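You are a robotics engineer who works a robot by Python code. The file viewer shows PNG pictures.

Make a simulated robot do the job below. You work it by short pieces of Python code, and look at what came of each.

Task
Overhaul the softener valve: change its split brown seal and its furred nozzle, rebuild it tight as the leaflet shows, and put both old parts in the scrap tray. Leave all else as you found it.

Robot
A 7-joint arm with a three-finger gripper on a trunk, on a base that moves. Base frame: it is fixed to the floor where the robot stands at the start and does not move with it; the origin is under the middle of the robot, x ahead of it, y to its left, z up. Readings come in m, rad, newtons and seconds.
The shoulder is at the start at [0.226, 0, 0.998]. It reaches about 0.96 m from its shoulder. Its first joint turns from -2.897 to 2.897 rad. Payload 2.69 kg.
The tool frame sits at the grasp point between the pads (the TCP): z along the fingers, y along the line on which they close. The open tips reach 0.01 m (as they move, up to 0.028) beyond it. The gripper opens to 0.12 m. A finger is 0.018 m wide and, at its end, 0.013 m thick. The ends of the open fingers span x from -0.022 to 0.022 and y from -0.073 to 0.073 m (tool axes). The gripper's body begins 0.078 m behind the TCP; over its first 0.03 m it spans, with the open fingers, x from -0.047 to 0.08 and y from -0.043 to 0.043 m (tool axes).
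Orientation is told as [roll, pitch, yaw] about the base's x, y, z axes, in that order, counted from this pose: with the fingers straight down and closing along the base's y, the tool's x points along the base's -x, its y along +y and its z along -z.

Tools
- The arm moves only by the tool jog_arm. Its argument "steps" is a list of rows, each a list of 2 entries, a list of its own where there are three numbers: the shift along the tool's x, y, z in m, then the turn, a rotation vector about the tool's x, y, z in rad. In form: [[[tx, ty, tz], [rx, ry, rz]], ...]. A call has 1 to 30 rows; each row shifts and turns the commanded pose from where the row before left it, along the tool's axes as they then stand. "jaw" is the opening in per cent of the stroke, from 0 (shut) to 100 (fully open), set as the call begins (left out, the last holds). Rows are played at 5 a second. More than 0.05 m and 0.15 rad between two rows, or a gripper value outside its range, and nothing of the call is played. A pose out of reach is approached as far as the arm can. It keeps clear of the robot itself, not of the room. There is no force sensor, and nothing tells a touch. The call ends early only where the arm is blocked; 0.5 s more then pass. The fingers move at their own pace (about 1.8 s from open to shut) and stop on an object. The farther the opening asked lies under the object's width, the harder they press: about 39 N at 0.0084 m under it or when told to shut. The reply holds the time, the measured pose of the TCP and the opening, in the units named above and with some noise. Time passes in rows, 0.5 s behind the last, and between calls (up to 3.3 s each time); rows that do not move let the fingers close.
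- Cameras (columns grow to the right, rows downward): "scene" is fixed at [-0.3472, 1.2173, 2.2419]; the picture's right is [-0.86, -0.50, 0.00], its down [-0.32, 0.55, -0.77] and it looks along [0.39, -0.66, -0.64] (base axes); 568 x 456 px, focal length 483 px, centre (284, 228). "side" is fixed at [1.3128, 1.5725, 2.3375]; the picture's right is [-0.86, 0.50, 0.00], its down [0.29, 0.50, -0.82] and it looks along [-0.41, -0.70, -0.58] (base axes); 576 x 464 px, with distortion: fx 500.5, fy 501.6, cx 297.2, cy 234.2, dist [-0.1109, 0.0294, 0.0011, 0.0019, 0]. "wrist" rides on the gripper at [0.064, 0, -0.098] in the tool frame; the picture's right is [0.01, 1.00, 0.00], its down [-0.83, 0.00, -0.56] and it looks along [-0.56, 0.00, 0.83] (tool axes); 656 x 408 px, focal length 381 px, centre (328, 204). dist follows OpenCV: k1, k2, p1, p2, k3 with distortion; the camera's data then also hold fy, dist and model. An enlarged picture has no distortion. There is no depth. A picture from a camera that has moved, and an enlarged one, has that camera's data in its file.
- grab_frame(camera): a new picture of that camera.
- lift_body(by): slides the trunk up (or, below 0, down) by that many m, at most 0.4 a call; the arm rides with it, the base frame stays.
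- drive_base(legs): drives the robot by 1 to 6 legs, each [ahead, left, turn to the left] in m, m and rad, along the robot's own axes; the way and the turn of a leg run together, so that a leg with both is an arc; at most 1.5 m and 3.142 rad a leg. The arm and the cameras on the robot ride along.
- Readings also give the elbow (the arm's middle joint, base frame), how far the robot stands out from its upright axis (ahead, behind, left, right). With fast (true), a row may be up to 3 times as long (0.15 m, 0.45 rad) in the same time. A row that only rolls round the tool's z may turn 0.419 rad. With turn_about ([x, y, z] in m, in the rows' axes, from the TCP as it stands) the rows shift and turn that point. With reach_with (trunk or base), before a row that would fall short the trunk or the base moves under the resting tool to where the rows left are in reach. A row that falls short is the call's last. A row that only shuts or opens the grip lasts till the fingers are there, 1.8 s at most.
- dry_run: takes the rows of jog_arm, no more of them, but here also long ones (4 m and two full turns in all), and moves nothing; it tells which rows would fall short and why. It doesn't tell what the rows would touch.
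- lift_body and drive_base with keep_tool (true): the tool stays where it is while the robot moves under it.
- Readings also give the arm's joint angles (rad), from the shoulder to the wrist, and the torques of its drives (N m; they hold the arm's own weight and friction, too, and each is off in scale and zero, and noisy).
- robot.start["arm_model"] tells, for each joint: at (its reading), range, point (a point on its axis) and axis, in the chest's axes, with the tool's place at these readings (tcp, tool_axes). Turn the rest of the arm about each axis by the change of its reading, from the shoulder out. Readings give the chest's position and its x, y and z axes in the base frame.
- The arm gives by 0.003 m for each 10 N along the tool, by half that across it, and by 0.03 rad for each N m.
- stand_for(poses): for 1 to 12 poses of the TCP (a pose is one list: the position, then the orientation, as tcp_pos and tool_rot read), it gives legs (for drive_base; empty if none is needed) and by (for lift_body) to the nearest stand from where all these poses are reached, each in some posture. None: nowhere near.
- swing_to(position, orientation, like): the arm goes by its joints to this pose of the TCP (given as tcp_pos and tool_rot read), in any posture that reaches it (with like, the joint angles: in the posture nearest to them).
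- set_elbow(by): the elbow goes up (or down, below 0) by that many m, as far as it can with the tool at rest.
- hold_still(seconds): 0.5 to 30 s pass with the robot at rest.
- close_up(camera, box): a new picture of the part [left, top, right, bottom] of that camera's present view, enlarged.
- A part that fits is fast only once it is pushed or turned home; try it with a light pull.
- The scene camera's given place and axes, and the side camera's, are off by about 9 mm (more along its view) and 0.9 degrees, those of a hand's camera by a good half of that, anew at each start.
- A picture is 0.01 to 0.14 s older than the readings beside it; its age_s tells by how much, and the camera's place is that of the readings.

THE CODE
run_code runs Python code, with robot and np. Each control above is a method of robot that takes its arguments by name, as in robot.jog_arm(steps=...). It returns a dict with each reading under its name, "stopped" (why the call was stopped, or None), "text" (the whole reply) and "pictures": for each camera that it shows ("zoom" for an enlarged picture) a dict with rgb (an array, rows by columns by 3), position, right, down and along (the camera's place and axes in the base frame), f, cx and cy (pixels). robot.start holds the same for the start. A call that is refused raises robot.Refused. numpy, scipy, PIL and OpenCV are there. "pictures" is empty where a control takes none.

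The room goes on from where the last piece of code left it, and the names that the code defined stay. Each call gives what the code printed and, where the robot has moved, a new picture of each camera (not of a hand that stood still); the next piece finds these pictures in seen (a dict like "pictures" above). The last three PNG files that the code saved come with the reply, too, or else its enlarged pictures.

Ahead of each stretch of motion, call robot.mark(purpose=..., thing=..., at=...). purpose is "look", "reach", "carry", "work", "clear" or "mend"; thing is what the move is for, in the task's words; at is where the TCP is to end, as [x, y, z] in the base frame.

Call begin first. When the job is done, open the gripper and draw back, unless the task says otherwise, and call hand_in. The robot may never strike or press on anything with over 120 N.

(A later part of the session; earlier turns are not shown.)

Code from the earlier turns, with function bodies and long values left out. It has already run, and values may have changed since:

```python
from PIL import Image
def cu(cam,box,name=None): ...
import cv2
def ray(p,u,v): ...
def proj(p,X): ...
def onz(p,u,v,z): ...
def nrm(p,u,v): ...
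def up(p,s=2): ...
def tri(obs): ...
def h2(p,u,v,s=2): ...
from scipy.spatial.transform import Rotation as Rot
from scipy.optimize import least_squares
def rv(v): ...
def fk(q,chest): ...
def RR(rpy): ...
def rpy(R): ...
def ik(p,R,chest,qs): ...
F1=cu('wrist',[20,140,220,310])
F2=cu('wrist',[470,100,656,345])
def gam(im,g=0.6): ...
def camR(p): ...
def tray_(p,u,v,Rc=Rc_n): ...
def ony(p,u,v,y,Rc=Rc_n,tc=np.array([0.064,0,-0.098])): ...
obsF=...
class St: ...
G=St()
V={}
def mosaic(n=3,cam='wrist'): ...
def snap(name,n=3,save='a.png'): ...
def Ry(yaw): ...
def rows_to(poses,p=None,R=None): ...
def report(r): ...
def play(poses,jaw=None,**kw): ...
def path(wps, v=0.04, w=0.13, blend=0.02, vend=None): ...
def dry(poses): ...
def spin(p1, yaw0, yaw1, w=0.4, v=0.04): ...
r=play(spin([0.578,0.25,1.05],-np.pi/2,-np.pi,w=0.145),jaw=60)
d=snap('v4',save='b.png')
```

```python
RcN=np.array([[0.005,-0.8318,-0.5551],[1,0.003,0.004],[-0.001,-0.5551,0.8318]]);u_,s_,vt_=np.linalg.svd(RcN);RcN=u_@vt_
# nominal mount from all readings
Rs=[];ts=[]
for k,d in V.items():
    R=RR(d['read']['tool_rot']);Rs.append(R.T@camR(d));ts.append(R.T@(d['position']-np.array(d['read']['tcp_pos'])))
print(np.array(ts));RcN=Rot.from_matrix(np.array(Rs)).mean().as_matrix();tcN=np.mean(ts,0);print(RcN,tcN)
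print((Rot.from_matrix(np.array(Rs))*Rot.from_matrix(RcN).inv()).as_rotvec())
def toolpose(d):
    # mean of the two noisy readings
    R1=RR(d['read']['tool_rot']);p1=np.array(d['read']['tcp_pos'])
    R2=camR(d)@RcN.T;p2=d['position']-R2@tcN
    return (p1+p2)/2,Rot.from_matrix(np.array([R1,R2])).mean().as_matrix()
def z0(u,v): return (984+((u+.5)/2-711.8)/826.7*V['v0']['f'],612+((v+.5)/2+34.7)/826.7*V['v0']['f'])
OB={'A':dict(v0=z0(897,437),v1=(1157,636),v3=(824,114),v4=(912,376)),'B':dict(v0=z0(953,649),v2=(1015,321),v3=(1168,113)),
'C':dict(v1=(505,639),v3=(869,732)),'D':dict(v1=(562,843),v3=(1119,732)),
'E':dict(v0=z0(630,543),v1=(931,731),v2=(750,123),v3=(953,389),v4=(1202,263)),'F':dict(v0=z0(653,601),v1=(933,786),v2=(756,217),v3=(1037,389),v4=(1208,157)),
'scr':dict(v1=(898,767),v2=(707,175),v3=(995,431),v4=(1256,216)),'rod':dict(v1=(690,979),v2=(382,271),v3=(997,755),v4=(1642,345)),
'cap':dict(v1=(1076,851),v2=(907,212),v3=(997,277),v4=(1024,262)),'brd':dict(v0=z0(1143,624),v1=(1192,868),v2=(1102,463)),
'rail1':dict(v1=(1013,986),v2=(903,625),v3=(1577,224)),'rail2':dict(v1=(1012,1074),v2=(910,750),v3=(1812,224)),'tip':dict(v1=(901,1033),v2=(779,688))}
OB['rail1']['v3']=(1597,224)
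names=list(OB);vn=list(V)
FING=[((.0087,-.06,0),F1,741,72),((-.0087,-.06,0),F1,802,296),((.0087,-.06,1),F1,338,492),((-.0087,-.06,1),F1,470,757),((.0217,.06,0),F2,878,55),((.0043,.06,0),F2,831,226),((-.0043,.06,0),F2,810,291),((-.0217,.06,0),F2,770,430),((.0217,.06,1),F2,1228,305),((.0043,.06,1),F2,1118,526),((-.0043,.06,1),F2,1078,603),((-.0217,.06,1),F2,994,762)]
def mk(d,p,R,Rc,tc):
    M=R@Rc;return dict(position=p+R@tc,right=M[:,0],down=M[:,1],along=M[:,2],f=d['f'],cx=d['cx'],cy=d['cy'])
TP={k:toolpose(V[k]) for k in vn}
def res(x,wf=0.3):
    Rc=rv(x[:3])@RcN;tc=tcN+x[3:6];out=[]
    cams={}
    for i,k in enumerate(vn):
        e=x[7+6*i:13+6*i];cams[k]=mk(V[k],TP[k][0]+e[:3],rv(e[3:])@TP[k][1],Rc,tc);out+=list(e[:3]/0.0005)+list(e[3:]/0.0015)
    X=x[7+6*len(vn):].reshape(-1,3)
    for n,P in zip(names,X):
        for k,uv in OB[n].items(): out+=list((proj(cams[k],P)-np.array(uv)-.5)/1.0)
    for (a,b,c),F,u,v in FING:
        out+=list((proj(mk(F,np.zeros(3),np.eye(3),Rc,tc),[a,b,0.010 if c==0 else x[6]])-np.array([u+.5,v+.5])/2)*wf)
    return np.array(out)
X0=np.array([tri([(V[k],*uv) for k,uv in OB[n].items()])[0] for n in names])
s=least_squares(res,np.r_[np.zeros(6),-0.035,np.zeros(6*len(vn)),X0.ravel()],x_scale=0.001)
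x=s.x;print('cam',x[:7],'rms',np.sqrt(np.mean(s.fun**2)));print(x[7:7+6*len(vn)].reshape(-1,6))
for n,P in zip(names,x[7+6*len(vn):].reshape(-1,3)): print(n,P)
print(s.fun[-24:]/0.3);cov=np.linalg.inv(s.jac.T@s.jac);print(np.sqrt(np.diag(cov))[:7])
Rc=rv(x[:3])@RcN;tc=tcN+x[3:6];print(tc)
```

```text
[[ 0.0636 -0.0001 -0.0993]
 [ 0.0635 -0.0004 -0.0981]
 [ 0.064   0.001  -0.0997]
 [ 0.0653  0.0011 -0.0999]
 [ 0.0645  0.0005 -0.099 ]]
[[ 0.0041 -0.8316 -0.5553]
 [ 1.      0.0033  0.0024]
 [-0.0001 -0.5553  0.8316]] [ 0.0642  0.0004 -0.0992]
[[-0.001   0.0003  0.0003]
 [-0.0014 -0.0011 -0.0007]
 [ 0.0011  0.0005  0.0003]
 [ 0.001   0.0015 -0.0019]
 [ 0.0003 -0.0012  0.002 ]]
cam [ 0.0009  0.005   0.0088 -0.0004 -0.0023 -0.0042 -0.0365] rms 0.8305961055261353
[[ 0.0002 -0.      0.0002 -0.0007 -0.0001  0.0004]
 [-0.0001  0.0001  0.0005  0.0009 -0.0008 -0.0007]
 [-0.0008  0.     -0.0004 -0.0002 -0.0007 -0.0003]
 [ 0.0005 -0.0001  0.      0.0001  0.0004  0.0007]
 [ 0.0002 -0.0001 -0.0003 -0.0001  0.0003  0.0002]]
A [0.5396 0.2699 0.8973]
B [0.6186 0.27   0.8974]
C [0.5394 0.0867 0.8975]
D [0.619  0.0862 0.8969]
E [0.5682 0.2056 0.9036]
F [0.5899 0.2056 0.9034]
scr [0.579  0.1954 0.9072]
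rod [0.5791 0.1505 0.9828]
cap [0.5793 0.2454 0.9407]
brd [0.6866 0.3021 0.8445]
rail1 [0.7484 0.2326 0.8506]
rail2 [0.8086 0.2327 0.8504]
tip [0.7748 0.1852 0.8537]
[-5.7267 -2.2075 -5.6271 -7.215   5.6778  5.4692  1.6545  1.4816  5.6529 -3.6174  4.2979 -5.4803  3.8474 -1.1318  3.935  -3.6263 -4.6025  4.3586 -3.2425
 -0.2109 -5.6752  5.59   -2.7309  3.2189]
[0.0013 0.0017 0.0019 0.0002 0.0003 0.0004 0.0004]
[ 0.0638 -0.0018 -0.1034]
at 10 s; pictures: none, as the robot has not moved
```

```python
XB=dict(zip(names,x[7+6*len(vn):].reshape(-1,3)))
for i,k in enumerate(vn):
    e=x[7+6*i:13+6*i];V[k]['tp']=(TP[k][0]+e[:3],rv(e[3:])@TP[k][1]);V[k]['cam']=mk(V[k],*V[k]['tp'],Rc,tc)
def tcam(d): return mk(d,np.zeros(3),np.eye(3),Rc,tc)
def onplane(c,u,v,ax,val):
    d=ray(c,u+.5,v+.5);return c['position']+d*(val-c['position'][ax])/d[ax]
for uv,sg in [((704,411),-1),((722,541),-1),((1316,305),1),((1295,445),1),((1284,504),1),((1268,621),1)]:
    print(onplane(tcam(V['v4']),*uv,1,sg*0.0361))
for p,u,v,y in obsF: print(onplane(tcam(p),u/2-.25,v/2-.25,1,y))
from scipy.ndimage import map_coordinates,gaussian_filter
def circ(c,r,n=72,R=np.eye(3),a0=0,a1=360):
    a=np.radians(np.linspace(a0,a1,n,endpoint=(a1-a0)<360));return np.array(c)+r*(np.outer(np.cos(a),R[:,0])+np.outer(np.sin(a),R[:,1]))
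def draw(d,cam,curves,box=None,s=1,name='a.png',g=0.7,cols=[(0,255,0),(255,0,255),(0,255,255),(255,0,0),(255,255,0)]):
    im=gam(d['rgb'],g)
    if box is None: box=[0,0,im.shape[1],im.shape[0]]
    box=[int(b) for b in box];box[0]=max(box[0],0);box[1]=max(box[1],0)
    im=im[box[1]:box[3],box[0]:box[2]];im=cv2.resize(im,None,fx=s,fy=s,interpolation=cv2.INTER_CUBIC) if s!=1 else im.copy()
    for i,C in enumerate(curves):
        uv=(proj(cam,np.atleast_2d(C))-box[:2])*s-.5
        for u,v in uv: 
            if abs(u)<1e4 and abs(v)<1e4: cv2.circle(im,(int(round(u*16)),int(round(v*16))),18,cols[i%len(cols)],-1,cv2.LINE_AA,4)
    if name: Image.fromarray(im).save(name)
    return im
c=V['v4']['cam']
print('cap dia',np.linalg.norm(onplane(c,934,262,2,0.939)-onplane(c,1114,262,2,0.939)))
c=V['v3']['cam']
print('knob dia',np.linalg.norm(onplane(c,900,750,2,0.981)-onplane(c,1095,750,2,0.981)),'hole',np.linalg.norm(onplane(c,969,752,2,0.981)-onplane(c,1025,752,2,0.981)),'hous',np.linalg.norm(onplane(c,884,710,2,0.969)-onplane(c,1110,710,2,0.969)),'head',np.linalg.norm(onplane(c,978,428,2,0.906)-onplane(c,1013,428,2,0.906)))
rod=np.array([0.5791,0.1505]);capxy=np.array([0.5793,0.2454])
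cv=[circ([*capxy,0.9407],0.014),circ([*capxy,0.8973],0.0153),circ([*rod,0.981],0.021),circ([*rod,0.968],0.025),circ([*rod,0.8973],0.025)]
draw(V['v1'],V['v1']['cam'],cv,[480,600,1200,1060],2)
for uv in [(516,870),(705,872),(853,958),(985,957),(985,1046),(882,1046),(726,1037),(571,1038),(417,1038),(456,1128),(600,1129),(744,1128),(888,1133),(985,1133)]: print(uv,onplane(V['v2']['cam'],*uv,2,0.851))
```

```text
[ 0.0078 -0.0361  0.0256]
[-0.0099 -0.0361  0.0248]
[0.0205 0.0361 0.0257]
[0.0032 0.0361 0.0252]
[-0.0054  0.0361  0.0259]
[-0.0226  0.0361  0.0248]
[ 0.0077 -0.06    0.0114]
[-0.0106 -0.06    0.011 ]
[ 0.0096 -0.06   -0.0368]
[-0.0084 -0.06   -0.0366]
[0.0204 0.06   0.0116]
[0.0025 0.06   0.011 ]
[-0.0054  0.06    0.0114]
[-0.0236  0.06    0.0112]
[ 0.0225  0.06   -0.0368]
[ 0.0047  0.06   -0.037 ]
[-0.0027  0.06   -0.037 ]
[-0.0207  0.06   -0.0367]
cap dia 0.03377925067887007
knob dia 0.04412641100878983 hole 0.012688240996553976 hous 0.05290299479895929 head 0.009074600114678378
(516, 870) [0.8734 0.0634 0.851 ]
(705, 872) [0.8748 0.1434 0.851 ]
(853, 958) [0.9296 0.2027 0.851 ]
(985, 957) [0.929  0.2622 0.851 ]
(985, 1046) [0.9933 0.2622 0.851 ]
(882, 1046) [0.9932 0.2126 0.851 ]
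(726, 1037) [0.9862 0.1383 0.851 ]
(571, 1038) [0.9868 0.064  0.851 ]
(417, 1038) [ 0.9867 -0.0097  0.851 ]
(456, 1128) [ 1.0603 -0.0098  0.851 ]
(600, 1129) [1.0613 0.064  0.851 ]
(744, 1128) [1.0606 0.1382 0.851 ]
(888, 1133) [1.0652 0.212  0.851 ]
(985, 1133) [1.0653 0.2621 0.851 ]
at 10 s; pictures: a.png
```

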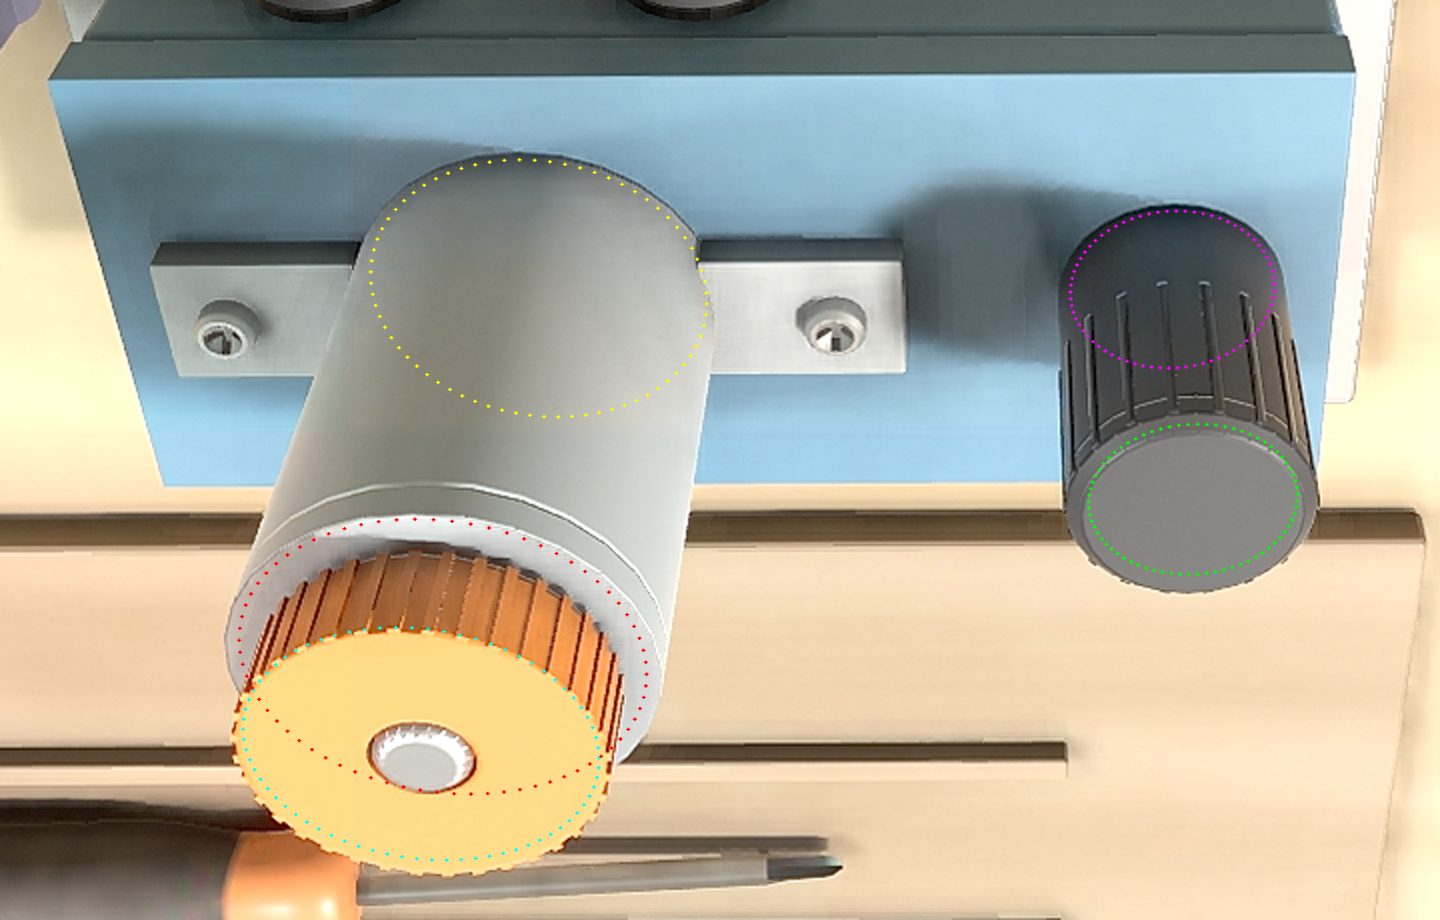

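```python
def J(w): return float(np.clip(w/0.12*100,0,100))
Z3=[[0,0,0],[0,0,0]]
def grip(w,n=1):
    r=robot.jog_arm(steps=[Z3]*n,jaw=J(w));report(r);return r
def yawpath(wps,yaw0,v=0.04,w=0.14,blend=0.02):
    # vertical tool; wps=[(p,yaw)], yaw may run past pi
    P=[G.p.copy()];Y=[yaw0];S=[0.]
    for wp in wps:
        p,y=np.array(wp[0],float),wp[1];vv=wp[2] if len(wp)>2 else v
        S.append(S[-1]+max(np.linalg.norm(p-P[-1])/vv,abs(y-Y[-1])/w,1e-6));P.append(p);Y.append(y)
    P=np.array(P);S=np.array(S);Y=np.array(Y)
    n=max(int(np.ceil(S[-1]+1-1e-6)),1) if S[-1]>1 else 1
    sp=np.ones(n)
    if n>2: sp[0]=.6;sp[-1]=.4
    s=np.cumsum(sp)/sp.sum()*S[-1];s[-1]=S[-1];out=[]
    for x in s:
        b=min(blend/v,x,S[-1]-x);xs=np.linspace(x-b,x+b,9)
        out.append((np.array([np.interp(xs,S,P[:,i]).mean() for i in range(3)]),Ry(np.interp(xs,S,Y).mean())))
    return out
G.yaw=-np.pi
def go(wps,jaw=None,**kw):
    ps_=yawpath(wps,G.yaw,**kw);r=play(ps_,jaw=None if jaw is None else J(jaw));G.yaw=wps[-1][1];return r
r=go([([*capxy,0.99],-3.95),([*capxy,0.941],-3.95,0.02)],jaw=0.052)
r=grip(0.02)
robot.mark(purpose='work',thing='black nozzle cap: unscrew',at=[*capxy,0.944])
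r=go([([*capxy,0.9413],-3.14)],w=0.25)
d=snap('c1',n=2)
```

```text
t 12.5 tcp [0.5788, 0.2457, 0.9416] rot [0.005, 0.0, 2.338] w 0.051 err [-0.5  0.3  0.6] [-0.003  0.004  0.005]  
   q [0.531, 1.927, -1.176, 2.424, -1.042, 1.546, 2.766] tq [0.01, 12.12, 6.21, -3.3, -0.09, -0.14, -0.02]
t 13.5 tcp [0.579, 0.2459, 0.9417] rot [-0.004, -0.001, 2.338] w 0.0323 err [-0.3  0.5  0.7] [ 0.003 -0.002  0.005]  
   q [0.532, 1.929, -1.173, 2.426, -1.044, 1.543, 2.768] tq [-0.47, 11.78, 6.04, -3.36, 0.19, -0.05, -0.03]
t 14.9 tcp [0.5785, 0.2458, 0.942] rot [-0.004, 0.0, -3.137] w 0.0323 err [-0.8  0.4  0.7] [0.004 0.    0.003]  
   q [0.459, 1.761, -1.134, 2.433, -1.115, 1.695, 2.044] tq [-0.64, 13.08, 6.77, -4.68, -0.86, 0.0, -0.04]
at 15 s; pictures: scene, wrist, side, a.png
```

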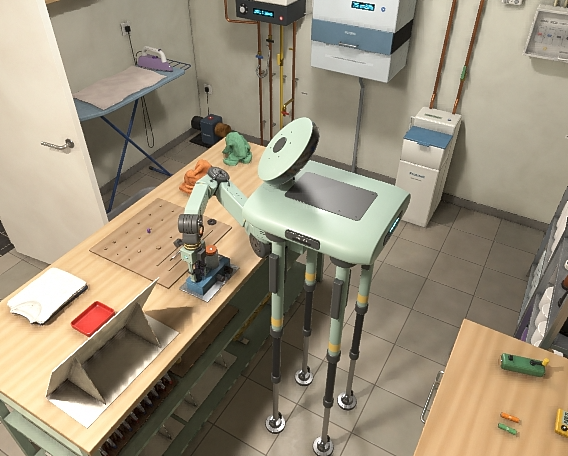

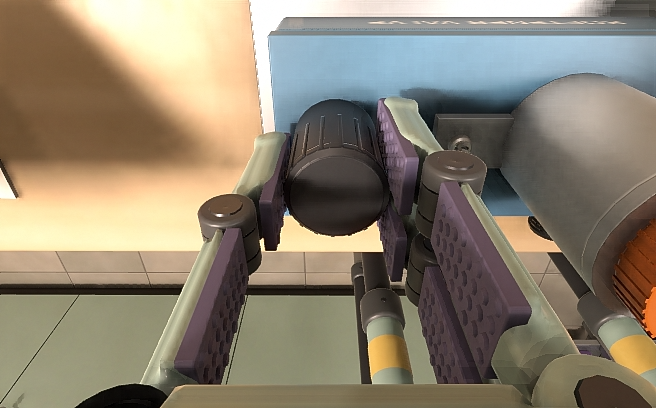

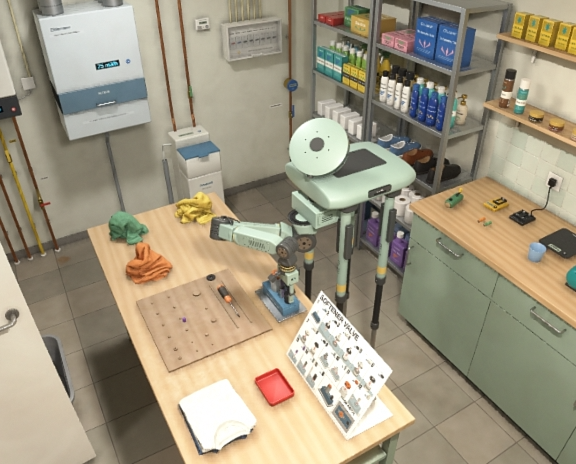

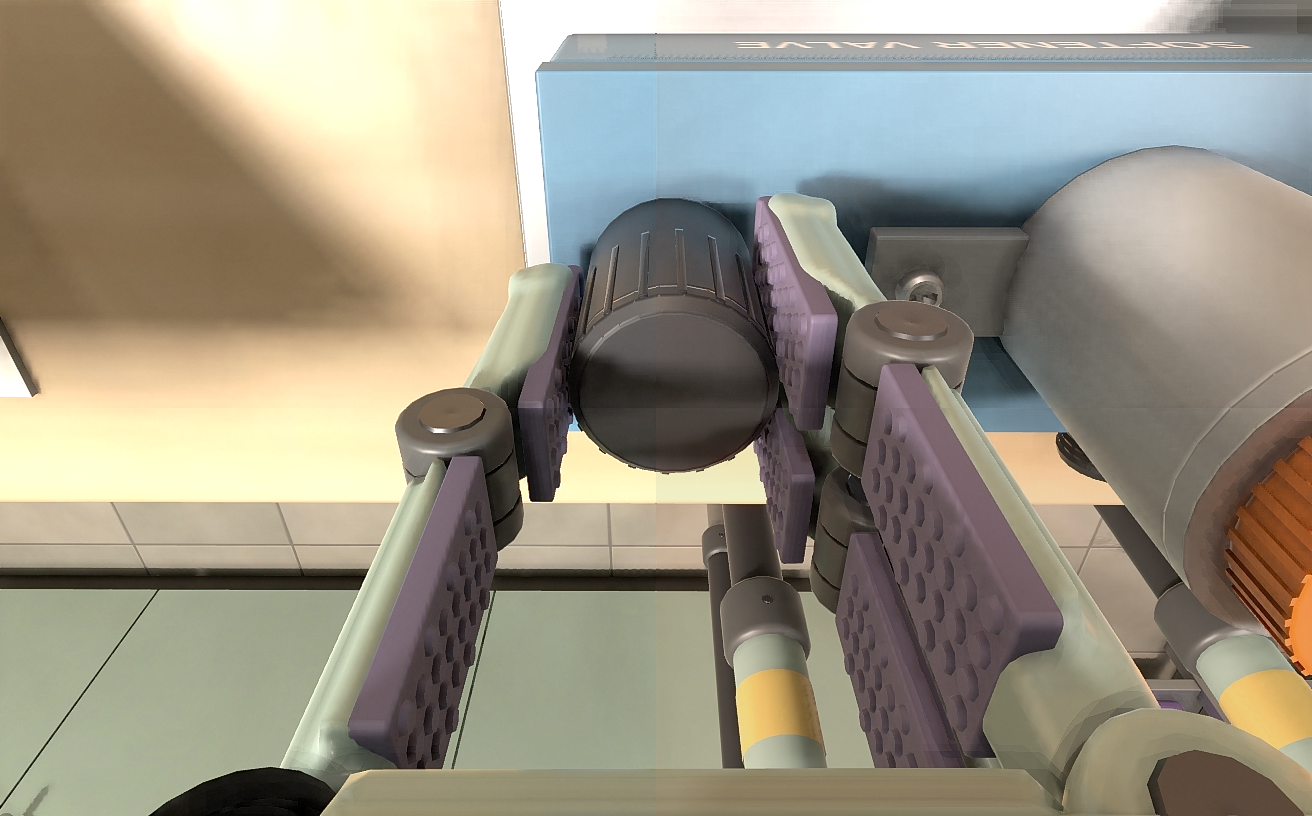

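```python
def roll(yaw1,dz=0,w=0.36,jaw=None):
    # pure roll in place, with a slight rise along the axis
    r=play(spin(G.p+[0,0,dz],G.yaw,yaw1,w=w),jaw=None if jaw is None else J(jaw));G.yaw=yaw1;return r
try:
    r=roll(1.55,dz=0.0025)
except robot.Refused as e: print(e)
def camof(d):
    d['tp']=toolpose(d);d['cam']=mk(d,*d['tp'],Rc,tc);return d['cam']
d=snap('c2',n=2,save=None);camof(d);print(d['tp'][0])
r=go([(G.p+[0,0,0.004],G.yaw)])
d2=snap('c3',n=2,save=None);camof(d2);print(d2['tp'][0])
Image.fromarray(np.hstack([gam(d['rgb'][100:560,380:980]),gam(d2['rgb'][100:560,380:980])])).save('a.png')
```

```text
t 18.2 tcp [0.5789, 0.2456, 0.9433] rot [-0.008, -0.001, 1.55] w 0.0323 err [-0.4  0.2 -0.5] [ 0.001 -0.008 -0.   ]  
   q [0.44, 1.726, -1.117, 2.433, -1.127, 1.738, -2.621] tq [-0.48, 14.14, 7.54, -2.87, 0.39, 0.33, -0.08]
[0.5803 0.2453 0.9431]
t 18.6 tcp [0.5789, 0.2457, 0.9433] rot [-0.006, 0.003, 1.552] w 0.0323 err [-0.4  0.3 -4.5] [-0.003 -0.006  0.002]  
   q [0.436, 1.728, -1.117, 2.431, -1.126, 1.74, -2.621] tq [-0.69, 14.33, 11.02, -5.32, -0.14, -0.62, -0.06]
[0.5803 0.2454 0.9431]
at 19 s; pictures: scene, wrist, side, a.png
```

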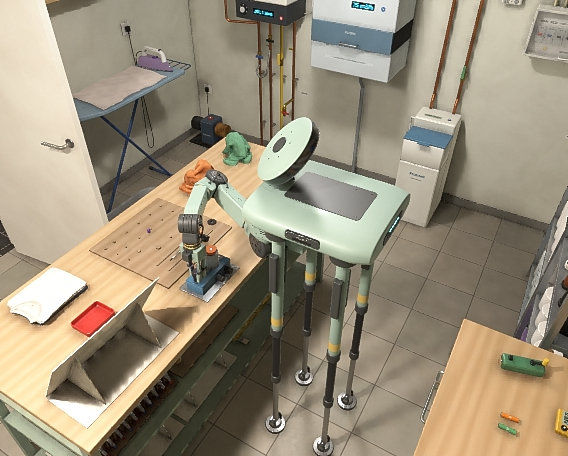

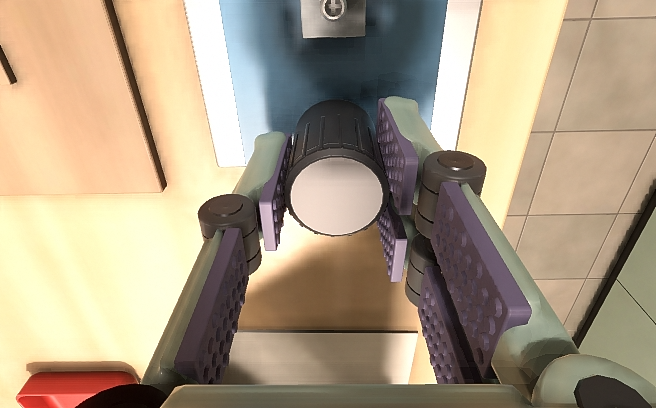

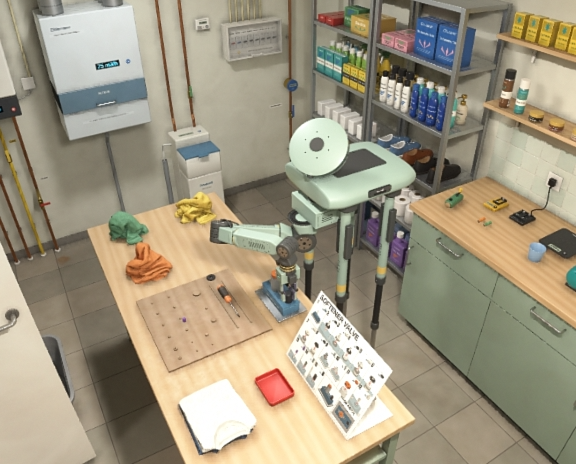

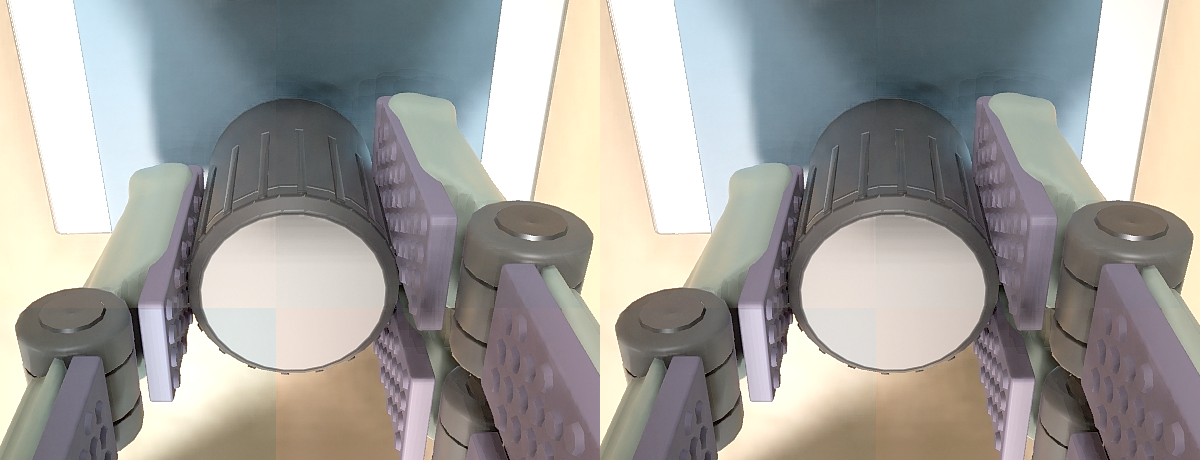

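```python
for k,d in V.items():
    R1=RR(d['read']['tool_rot']);p1=np.array(d['read']['tcp_pos'])
    R2=camR(d)@RcN.T;p2=d['position']-R2@tcN
    s_=''
    if k in vn: s_=str(np.round((d['tp'][0]-p1)*1000,1))+str(np.round(Rot.from_matrix(d['tp'][1]@R1.T).as_rotvec()*1000,1))
    pf,Rf,_=fk(np.array(d['read']['joint angles']),np.array([0.286,0.0403,1.0302]))
    print(k,p1,'cam-read',np.round((p2-p1)*1000,1),np.round(Rot.from_matrix(R2@R1.T).as_rotvec()*1000,1),'BA-read',s_,'fk-read',np.round((pf-p1)*1000,1))
for l in G.log: print(l['time_s'],l['tcp_pos'],l['tool_rot'],l['chest position'],l['robot x, y, heading'],l['trunk travel left (down, up)'])
```

```text
v0 [0.3088 0.3897 1.0362] cam-read [ 0.6 -0.4  0.1] [ 1.   0.3 -0.3] BA-read [ 0.4 -0.2  0.2][-0.2  0.1  0.3] fk-read [160.4  40.4  32.1]
v1 [0.4203 0.223  1.0579] cam-read [ 0.8 -0.6 -1.1] [ 1.4 -1.1  0.7] BA-read [ 0.3 -0.2 -0. ][ 1.6 -1.3 -0.4] fk-read [160.5  39.9  31.5]
v2 [0.5796 0.2638 1.0915] cam-read [0.1 0.4 0.5] [-1.1  0.5 -0.3] BA-read [-0.7  0.2 -0.2][-0.8 -0.5 -0.5] fk-read [ 2.  -0.9  0.8]
v3 [0.5782 0.2551 1.0756] cam-read [0.7 1.3 0.6] [1.5 1.  1.9] BA-read [0.8 0.6 0.3][0.9 0.9 1.6] fk-read [ 2.3 -1.4  0.5]
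v4 [0.5785 0.2506 1.051 ] cam-read [ 0.2  0.1 -0.2] [ 0.3  1.2 -2. ] BA-read [ 0.3 -0.  -0.3][ 0.   0.9 -0.8] fk-read [ 1.8 -1.  -0.2]
c1 [0.5785 0.2458 0.942 ] cam-read [ 0.8 -0.3 -0.7] [0.2 1.8 1.4] BA-read  fk-read [ 1.9 -1.1 -3.4]
c2 [0.5789 0.2456 0.9433] cam-read [ 2.8 -0.6 -0.5] [-0.5 -0.  -0.3] BA-read  fk-read [ 2.  -1.6 -3.2]
c3 [0.5789 0.2457 0.9433] cam-read [ 2.8 -0.6 -0.5] [ 1.5 -1.  -1.1] BA-read  fk-read [ 1.8 -1.2 -2.8]
1.8 [0.4203, 0.223, 1.0579] [0.003, 0.002, 0.002] [0.1249, 0.0002, 0.9982] [-0.0001, 0.0018, 0.003] [-0.575, 0.038]
2.8 [0.4214, 0.2232, 1.0917] [0.001, 0.0, -0.001] [0.1268, -0.0008, 1.0307] [-0.0001, 0.0018, 0.003] [-0.61, 0.003]
4.5 [0.5796, 0.2638, 1.0915] [0.002, 0.0, 0.004] [0.286, 0.0403, 1.0302] [0.1609, 0.0382, 0.008] [-0.607, 0.006]
7.3 [0.5782, 0.2551, 1.0756] [-0.002, -0.002, -1.57] [0.2862, 0.0402, 1.03] [0.1597, 0.041, 0.002] [-0.607, 0.006]
10.1 [0.5785, 0.2506, 1.051] [0.0, -0.001, -3.137] [0.2849, 0.0401, 1.0315] [0.1597, 0.041, 0.002] [-0.607, 0.006]
12.5 [0.5788, 0.2457, 0.9416] [0.005, 0.0, 2.338] [0.2845, 0.0401, 1.0293] [0.1597, 0.041, 0.002] [-0.607, 0.006]
13.5 [0.579, 0.2459, 0.9417] [-0.004, -0.001, 2.338] [0.2847, 0.0401, 1.0293] [0.1597, 0.041, 0.002] [-0.607, 0.006]
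14.9 [0.5785, 0.2458, 0.942] [-0.004, 0.0, -3.137] [0.2849, 0.0393, 1.0329] [0.1597, 0.041, 0.002] [-0.607, 0.006]
18.2 [0.5789, 0.2456, 0.9433] [-0.008, -0.001, 1.55] [0.2854, 0.0396, 1.0334] [0.1597, 0.041, 0.002] [-0.607, 0.006]
18.6 [0.5789, 0.2457, 0.9433] [-0.006, 0.003, 1.552] [0.2866, 0.0404, 1.0347] [0.1597, 0.0409, 0.002] [-0.607, 0.006]
at 19 s; pictures: none, as the robot has not moved
```

```python
def seg(a,b,n=30,m=0.04):
    t=np.linspace(m,1-m,n)[:,None];P=np.array(a)*(1-t)+np.array(b)*t;T=np.tile(np.array(b,float)-a,(n,1));return P,T/np.linalg.norm(T,axis=1)[:,None]
def arc(c,r,n=48,a0=0,a1=360,R=np.eye(3)):
    P=circ(c,r,n,R,a0,a1);T=np.cross(R[:,2],P-np.array(c));return P,T/np.linalg.norm(T,axis=1)[:,None]
def smooth(d):
    if 'sm' not in d: d['sm']=np.stack([gaussian_filter((d['rgb'][...,i]/255.)**0.7,1.0) for i in range(3)],-1).astype(np.float32)
    return d['sm']
def findedges(d,cam,P,T,k,thr=0.012,mask=None):
    uv=proj(cam,P);t=proj(cam,P+T*1e-4)-uv;t/=np.linalg.norm(t,axis=1)[:,None];n=np.c_[-t[:,1],t[:,0]]
    sm=smooth(d);h,w=sm.shape[:2];o=np.arange(-k-1,k+1.01,0.5)
    ok=(uv[:,0]>k+3)&(uv[:,0]<w-k-3)&(uv[:,1]>k+3)&(uv[:,1]<h-k-3)&((P-cam['position'])@cam['along']>0.02)
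    pr=0
    for a in (-2,0,2):
        pts=uv[:,None]+o[None,:,None]*n[:,None]+a*t[:,None]-.5
        pr=pr+np.stack([map_coordinates(sm[...,i],[pts[...,1],pts[...,0]],order=1,mode='nearest') for i in range(3)],-1)/3
    g=np.linalg.norm(pr[:,2:]-pr[:,:-2],axis=-1);oo=o[1:-1]
    j=np.clip(np.argmax(g*np.exp(-0.5*(oo/k)**2),1),1,len(oo)-2);i=np.arange(len(P))
    a,b,c=g[i,j-1],g[i,j],g[i,j+1];dl=np.clip(0.5*(a-c)/np.minimum(a-2*b+c,-1e-9),-1,1)*0.5
    q=uv+(oo[j]+dl)[:,None]*n;ok&=b>thr
    if mask is not None: ok&=~mask[np.clip(uv[:,1].astype(int),0,h-1),np.clip(uv[:,0].astype(int),0,w-1)]
    return q,n,ok
def tipz(w): return np.interp(w,[0,0.02,0.032,0.05,0.072,0.095,0.12],[0.0285,0.0292,0.0292,0.0282,0.0253,0.020,0.0113])
def fingermask(d,extra=[]):
    w=d['read']['gripper_width']/2;c=tcam(d);m=np.zeros(d['rgb'].shape[:2],np.uint8);tz=tipz(2*w)
    def hull(P): cv2.fillConvexPoly(m,cv2.convexHull(np.clip(proj(c,np.array(P)),-1e4,1e4).astype(np.int32)),1)
    for sg,xw in((-1,0.011),(1,0.024)):
        hull([[a,sg*b,z] for a in(-xw,xw) for b in(w-.002,w+.015) for z in(tz+.001,tz-.05)])
        hull([[a,sg*b,z] for a in(-xw-.002,xw+.002) for b,z in((w-.001,tz-.04),(w+.021,tz-.04),(w+.021,tz-.06),(.012,-.078),(.04,-.078))])
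    for P in extra: hull(P)
    m[int(m.shape[0]*0.935):]=1
    return m>0
VM=dict(x0=0.5395,x1=0.6188,y0=0.0865,y1=0.2700,z=0.8973)
def cylhull(c,r,z0,z1): return np.r_[circ([c[0],c[1],z0],r,16),circ([c[0],c[1],z1],r,16)]
def rect(x0,x1,y0,y1,z,n=40):
    C=np.array([[x0,y0,z],[x1,y0,z],[x1,y1,z],[x0,y1,z]]);return [seg(C[i],C[(i+1)%4],n) for i in range(4)]
def cat(L): return np.vstack([a for a,b in L]),np.vstack([b for a,b in L])
def occl(d,cam,objs):
    m=np.zeros(d['rgb'].shape[:2],np.uint8)
    for P in objs:
        if ((P-cam['position'])@cam['along']).min()>0.01: cv2.fillConvexPoly(m,cv2.convexHull(np.clip(proj(cam,P),-1e4,1e4).astype(np.int32)),1)
    return m>0
G.occ=[cylhull(rod,0.028,0.897,0.984),cylhull(capxy,0.018,0.897,0.945)]
G.edges=lambda: rect(**VM)+[seg([0.5682,0.178,0.9035],[0.5682,0.2056,0.9035],12),seg([0.5899,0.178,0.9035],[0.5899,0.2056,0.9035],12),seg([0.5682,0.2056,0.9035],[0.5899,0.2056,0.9035],12)]
def loc(d,extra=[],edges=None,show=None,k0=0.004,quiet=False):
    p1=np.array(d['read']['tcp_pos']);p0,R0_=toolpose(d);P,T=cat(G.edges() if edges is None else edges)
    x=np.zeros(6);sc_=d['f']/381;fm=fingermask(d,extra)
    def cam(x): return mk(d,p0+x[:3],rv(x[3:])@R0_,Rc,tc)
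    for k in (k0*d['f']/0.16,3*sc_,1.5*sc_):
        c=cam(x);q,n,ok=findedges(d,c,P,T,int(np.ceil(k)),mask=fm|occl(d,c,G.occ))
        def f(x):
            e=((proj(cam(x),P[ok])-q[ok])*n[ok]).sum(1)/(0.4*sc_)
            return np.r_[np.sign(e)*np.sqrt(2*np.log1p(e*e/2))*0.6,x[:3]/0.001,x[3:]/0.0015]
        x=least_squares(f,x,x_scale=1e-3).x
    e=((proj(cam(x),P[ok])-q[ok])*n[ok]).sum(1)
    d['tp']=(p0+x[:3],rv(x[3:])@R0_);d['cam']=cam(x)
    if not quiet: print('loc',d['tp'][0],'-read',np.round((d['tp'][0]-p1)*1000,1),'-cmd',np.round((d['tp'][0]-G.p)*1000,1),'tilt',np.round(d['tp'][1][:2,2]*1000,1),'n',ok.sum(),'in',(abs(e)<0.5*sc_).sum())
    if show: draw(d,d['cam'],[P[ok]],name=show)
    return d['tp']
caph=[cylhull([0,0],0.018,0,0.046)]
for k in ['v1','v2','v3','v4']: 
    t=V[k]['tp'];loc(V[k]);print('   vs BA',np.round((V[k]['tp'][0]-t[0])*1000,1))
for k in ['c1','c2','c3']: loc(V[k],extra=caph,show='a.png')
```

```text
loc [0.421  0.223  1.0572] -read [ 0.7  0.  -0.7] -cmd [-158.3  -22.4  109.4] tilt [-0.3  4.6] n 169 in 167
   vs BA [ 0.4  0.2 -0.7]
loc [0.5792 0.2639 1.0907] -read [-0.4  0.1 -0.8] -cmd [ -0.1  18.5 142.9] tilt [-0.1  1.5] n 117 in 117
   vs BA [ 0.3 -0.1 -0.6]
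loc [0.5791 0.2555 1.0755] -read [ 0.9  0.4 -0.1] -cmd [ -0.2  10.1 127.7] tilt [-2.1 -1.5] n 154 in 145
   vs BA [ 0.1 -0.1 -0.4]
loc [0.5786 0.2504 1.0499] -read [ 0.1 -0.2 -1.1] -cmd [ -0.7   5.  102.1] tilt [-1.5 -0.3] n 111 in 111
   vs BA [-0.2 -0.1 -0.8]
loc [0.5803 0.2454 0.9435] -read [ 1.8 -0.4  1.5] -cmd [ 1.  -0.  -4.3] tilt [-0.7  3.9] n 57 in 57
loc [0.5794 0.2446 0.9425] -read [ 0.5 -1.  -0.8] -cmd [ 0.1 -0.8 -5.3] tilt [8.1 0.6] n 42 in 42
loc [0.5795 0.2447 0.9425] -read [ 0.6 -1.  -0.8] -cmd [ 0.2 -0.7 -5.3] tilt [ 6.5 -2.3] n 42 in 42
at 19 s; pictures: a.png
```

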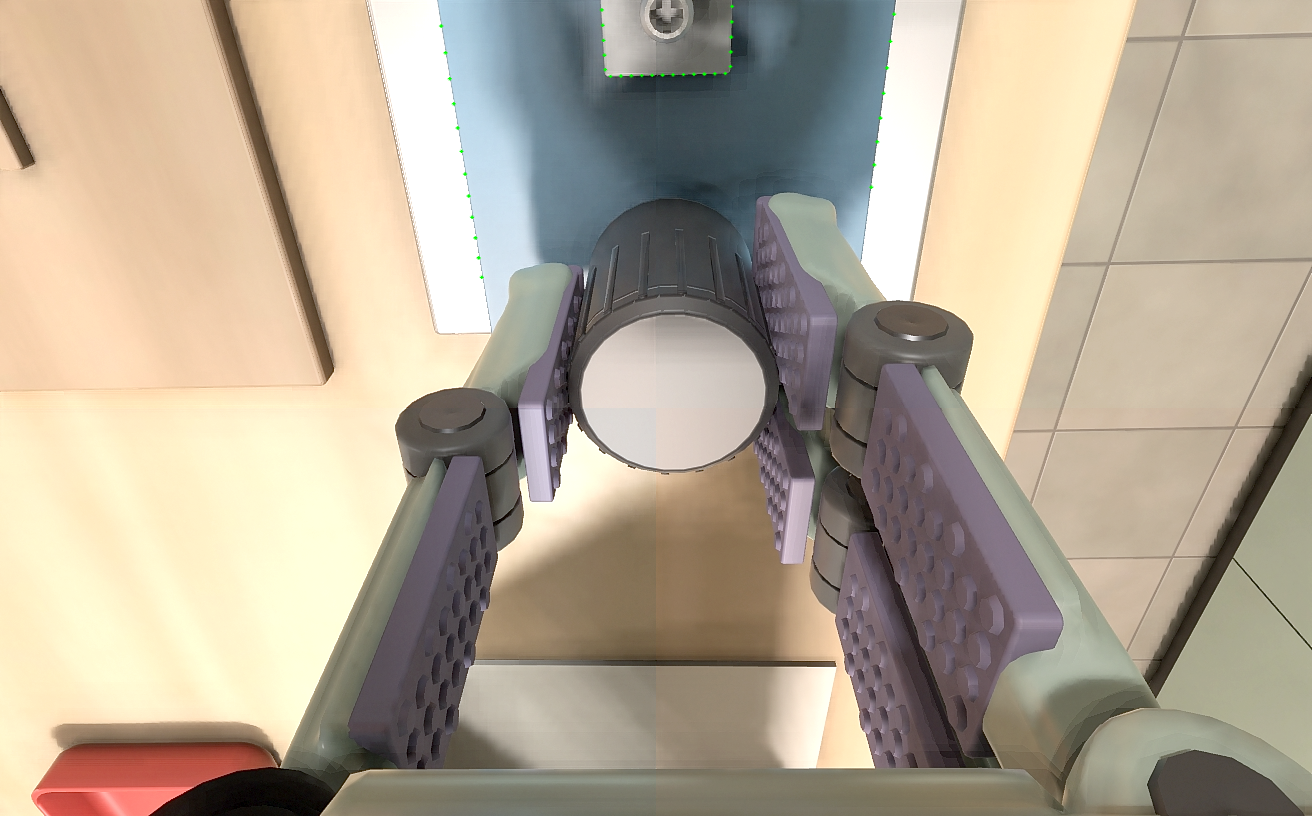

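```python
G.p[:2]=G.p[:2]
r=go([([*capxy,0.9425],G.yaw)],jaw=0.046)
r=roll(-3.6,w=0.41)
r=grip(0.02)
def unscrew(yaw_end,pitch=0.002,pre=0.003,step=1.7,thr=0.0012):
    first=True
    while G.yaw<yaw_end-1e-3:
        y=min(G.yaw+step,yaw_end);y=yaw_end if yaw_end-y<0.5 else y
        r=roll(y,dz=pitch*(y-G.yaw)/2/np.pi+(pre if first else 0));first=False
        if r['stopped']: return 'stop'
        if G.p[2]-r['tcp_pos'][2]<thr: return 'free'
    return 'held'
print(unscrew(1.55,pre=0.004))
```

```text
t 19.3 tcp [0.5783, 0.2447, 0.9441] rot [0.003, 0.004, 1.551] w 0.0464 err [-1.  -0.7  1.6] [-0.004  0.003  0.001]  
   q [0.435, 1.726, -1.119, 2.426, -1.119, 1.742, -2.623] tq [-0.48, 12.58, 5.79, -3.11, 0.07, -0.06, -0.04]
t 22.5 tcp [0.5797, 0.2454, 0.9429] rot [-0.002, 0.001, 2.68] w 0.0464 err [0.4 0.  0.4] [ 0.001 -0.002 -0.003]  
   q [0.529, 1.92, -1.168, 2.423, -1.045, 1.555, 2.429] tq [-0.81, 11.58, 5.95, -3.72, -0.01, -0.14, -0.1]
t 23.5 tcp [0.5783, 0.2462, 0.9435] rot [0.002, 0.0, 2.684] w 0.0327 err [-1.   0.8  1. ] [-0.002  0.001  0.001]  
   q [0.527, 1.922, -1.169, 2.423, -1.042, 1.557, 2.428] tq [-0.55, 11.84, 6.44, -4.76, -0.71, -0.55, -0.08]
t 25.1 tcp [0.5789, 0.2448, 0.9447] rot [0.004, -0.003, -1.896] w 0.0327 err [-0.4 -0.6 -2.3] [-0.004 -0.003  0.004]  
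   q [0.45, 1.766, -1.117, 2.423, -1.098, 1.714, 0.808] tq [-0.3, 13.55, 10.25, -5.7, -1.14, -0.8, -0.05]
t 26.6 tcp [0.5793, 0.2447, 0.9452] rot [0.004, -0.003, -0.197] w 0.0327 err [ 0.  -0.7 -2.4] [ 0.003 -0.004  0.003]  
   q [0.457, 1.766, -1.112, 2.423, -1.098, 1.71, -0.895] tq [-1.58, 13.28, 9.71, -5.8, 0.04, -0.88, -0.02]
t 28.1 tcp [0.5793, 0.2459, 0.9451] rot [0.004, 0.0, 1.547] w 0.0327 err [ 0.   0.5 -3. ] [ 0.     0.004 -0.003]  
   q [0.438, 1.726, -1.108, 2.423, -1.11, 1.744, -2.625] tq [-1.65, 14.74, 9.56, -5.34, -0.32, -0.72, -0.09]
held
at 28 s; pictures: scene, wrist, side
```

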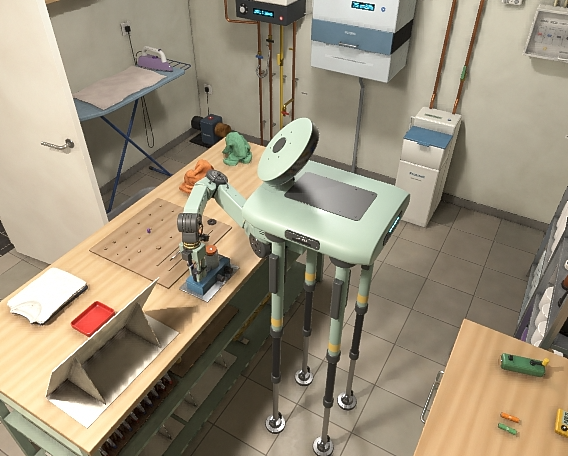

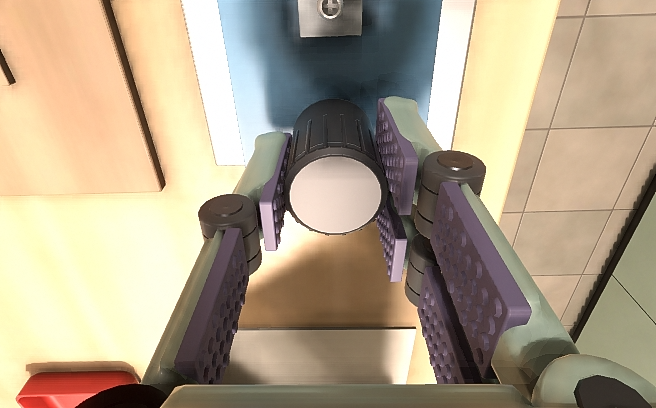

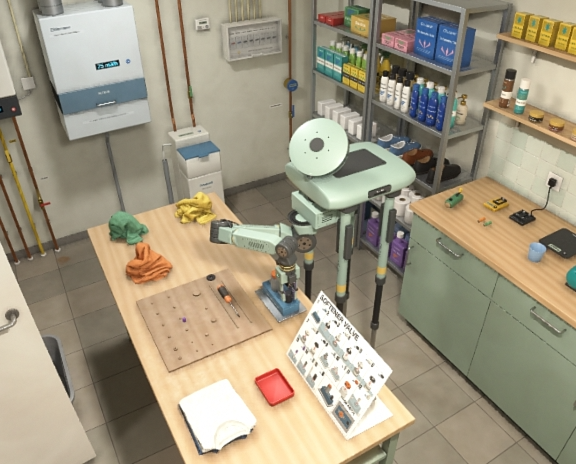

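```python
d=snap('c4',n=2,save=None);loc(d,extra=caph)
def fitcirc(d,cam,c,r,free='xyz',k=8,a0=0,a1=360,R=np.eye(3),mask=None,n=72,prior=None):
    x=np.r_[c,r].astype(float);idx=['xyzr'.index(a) for a in free]
    for kk in (k,max(k//2,3),3):
        P,T=arc(x[:3],x[3],n,a0,a1,R);q,nn,ok=findedges(d,cam,P,T,kk,mask=mask)
        def f(y):
            z=x.copy();z[idx]=y;e=((proj(cam,circ(z[:3],z[3],n,R,a0,a1))-q)*nn).sum(1)[ok];return e
        s=least_squares(f,x[idx],loss='cauchy',f_scale=0.7,x_scale=1e-3);x[idx]=s.x
    return x,int((abs(s.fun)<1).sum()),int(ok.sum())
for k in ['v1','v2','v3','v4']: print(k,fitcirc(V[k],V[k]['cam'],[*capxy,0.9407],0.0137,free='xyr',k=4))
for k in ['c1','c2','c4']: print(k,fitcirc(V[k],tcam(V[k]),[0,0,0.002],0.0142,free='xyz',k=8))
p=cu('side',[275,280,305,310],'a.png')
```

```text
loc [0.5791 0.2446 0.9451] -read [-0.2 -1.3  0. ] -cmd [-0.2 -0.8 -3. ] tilt [-4.7  0.8] n 41 in 41
v1 (array([0.5816, 0.2455, 0.9407, 0.0154]), 45, 72)
v2 (array([0.5799, 0.2451, 0.9407, 0.0147]), 66, 72)
v3 (array([0.5792, 0.2442, 0.9407, 0.0147]), 64, 72)
v4 (array([0.5781, 0.2451, 0.9407, 0.0147]), 57, 72)
c1 (array([-0.0004,  0.0004,  0.0036,  0.0142]), 24, 45)
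c2 (array([ 0.0063,  0.    , -0.0112,  0.0142]), 26, 56)
c4 (array([ 0.0065, -0.0001, -0.0108,  0.0142]), 33, 63)
at 28 s; pictures: a.png
```

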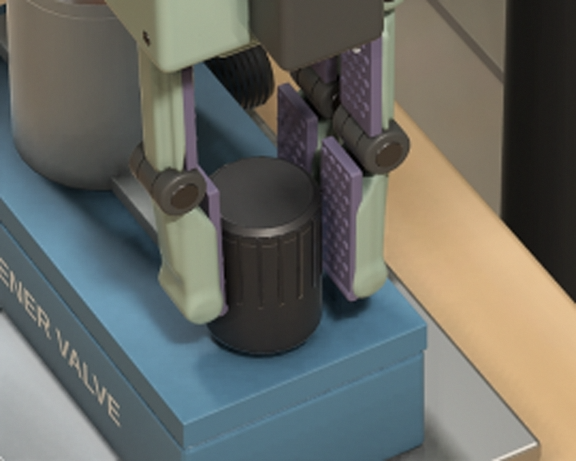

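```python
r=go([([*capxy,0.944],G.yaw)],jaw=0.046)
r=roll(-3.14,w=0.41)
r=grip(0.02)
print(unscrew(1.55,pre=0.004,step=1.57))
```

```text
t 28.8 tcp [0.5789, 0.246, 0.9473] rot [0.005, -0.001, 1.552] w 0.0464 err [-0.4  0.6  3.3] [0.001 0.005 0.002]  
   q [0.435, 1.728, -1.108, 2.419, -1.11, 1.744, -2.625] tq [-0.52, 12.8, 6.12, -2.41, 0.0, -0.11, -0.03]
t 31.9 tcp [0.5804, 0.2441, 0.9456] rot [-0.003, -0.001, -3.142] w 0.0464 err [ 1.1 -1.3  1.6] [ 0.003  0.001 -0.002]  
   q [0.517, 1.885, -1.155, 2.423, -1.054, 1.588, 1.979] tq [-0.63, 12.46, 6.65, -3.85, 0.01, -0.02, -0.06]
t 32.8 tcp [0.5803, 0.244, 0.9458] rot [-0.001, -0.001, -3.142] w 0.0323 err [ 1.  -1.4  1.8] [ 0.001  0.001 -0.002]  
   q [0.517, 1.888, -1.155, 2.421, -1.054, 1.588, 1.977] tq [-0.4, 11.78, 6.25, -3.74, -0.12, -0.22, -0.04]
t 34.4 tcp [0.5793, 0.246, 0.9455] rot [0.004, 0.0, -1.567] w 0.0321 err [ 0.   0.6 -3. ] [ 0.    -0.004  0.003]  
   q [0.449, 1.758, -1.112, 2.424, -1.103, 1.721, 0.482] tq [0.25, 14.48, 8.79, -4.67, 0.28, 0.98, -0.11]
t 35.9 tcp [0.5785, 0.2439, 0.9456] rot [0.005, -0.002, 0.001] w 0.0321 err [-0.8 -1.5 -3.4] [ 0.005 -0.002  0.001]  
   q [0.452, 1.749, -1.108, 2.428, -1.105, 1.721, -1.082] tq [-0.84, 13.99, 10.17, -6.43, -0.36, -0.13, -0.17]
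t 37.4 tcp [0.5803, 0.2447, 0.9458] rot [0.004, 0.0, 1.553] w 0.0321 err [ 1.  -0.7 -3.7] [0.    0.004 0.003]  
   q [0.424, 1.695, -1.096, 2.419, -1.121, 1.777, -2.616] tq [-1.74, 14.57, 10.22, -4.75, -0.71, -0.75, -0.03]
held
at 37 s; pictures: scene, wrist, side
```

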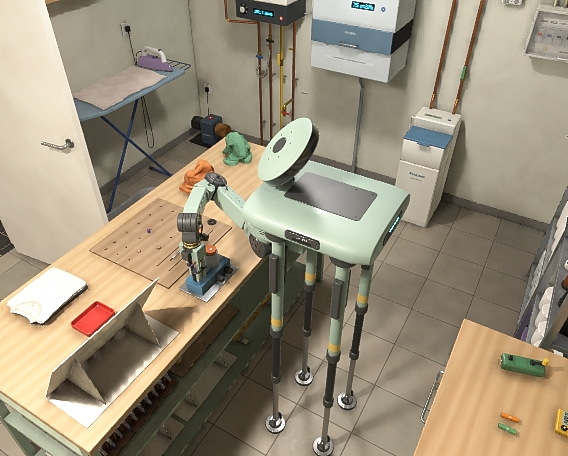

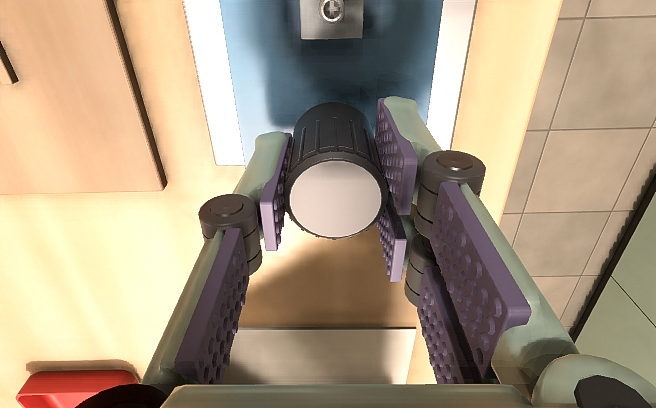

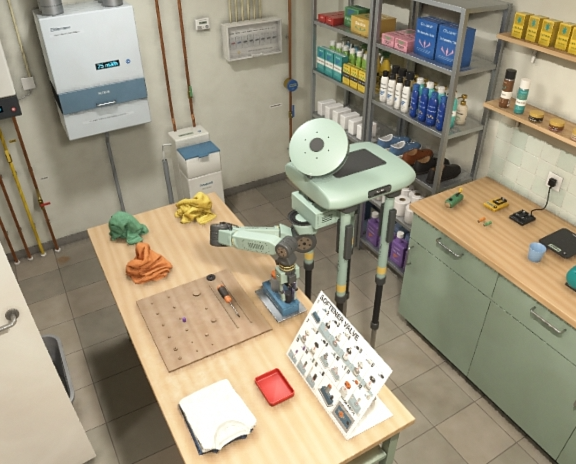

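```python
d=snap('c5',n=3,save=None);loc(d,extra=caph)
def camat(d): return d['cam']
for k in ['v3','c2','c4','c5']:
    c=V[k]['cam']
    for z in (0.943,0.9455,0.948):
        print(k,z,fitcirc(V[k],c,[*capxy,z],0.0147,free='xz',k=6))
ims=[]
for k in ['c2','c4','c5']:
    s_=V[k]['f']/381/2
    ims.append(cv2.resize(draw(V[k],V[k]['cam'],[circ([*capxy,0.8973],0.0165),circ([*capxy,0.943],0.0147)],np.array([540,160,800,500])*s_,2,name=None),(520,680)))
Image.fromarray(np.hstack(ims)).save('a.png')
p=cu('side',[275,280,305,310],'b.png')
```

```text
loc [0.5793 0.2436 0.9457] -read [-1.  -1.1 -0.1] -cmd [ 0.  -1.8 -3.8] tilt [-5.   0.6] n 42 in 42
v3 0.943 (array([0.5792, 0.2454, 0.9438, 0.0147]), 38, 72)
v3 0.9455 (array([0.5792, 0.2454, 0.9438, 0.0147]), 38, 72)
v3 0.948 (array([0.5793, 0.2454, 0.948 , 0.0147]), 22, 68)
c2 0.943 (array([0.579 , 0.2454, 0.9448, 0.0147]), 37, 72)
c2 0.9455 (array([0.579 , 0.2454, 0.9448, 0.0147]), 37, 72)
c2 0.948 (array([0.5792, 0.2454, 0.9457, 0.0147]), 30, 72)
c4 0.943 (array([0.5793, 0.2454, 0.9414, 0.0147]), 18, 39)
c4 0.9455 (array([0.579 , 0.2454, 0.9465, 0.0147]), 36, 72)
c4 0.948 (array([0.5794, 0.2454, 0.9474, 0.0147]), 32, 72)
c5 0.943 (array([0.5794, 0.2454, 0.9427, 0.0147]), 8, 28)
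c5 0.9455 (array([0.5793, 0.2454, 0.9479, 0.0147]), 36, 72)
c5 0.948 (array([0.5793, 0.2454, 0.9479, 0.0147]), 36, 72)
at 37 s; pictures: a.png, b.png
```

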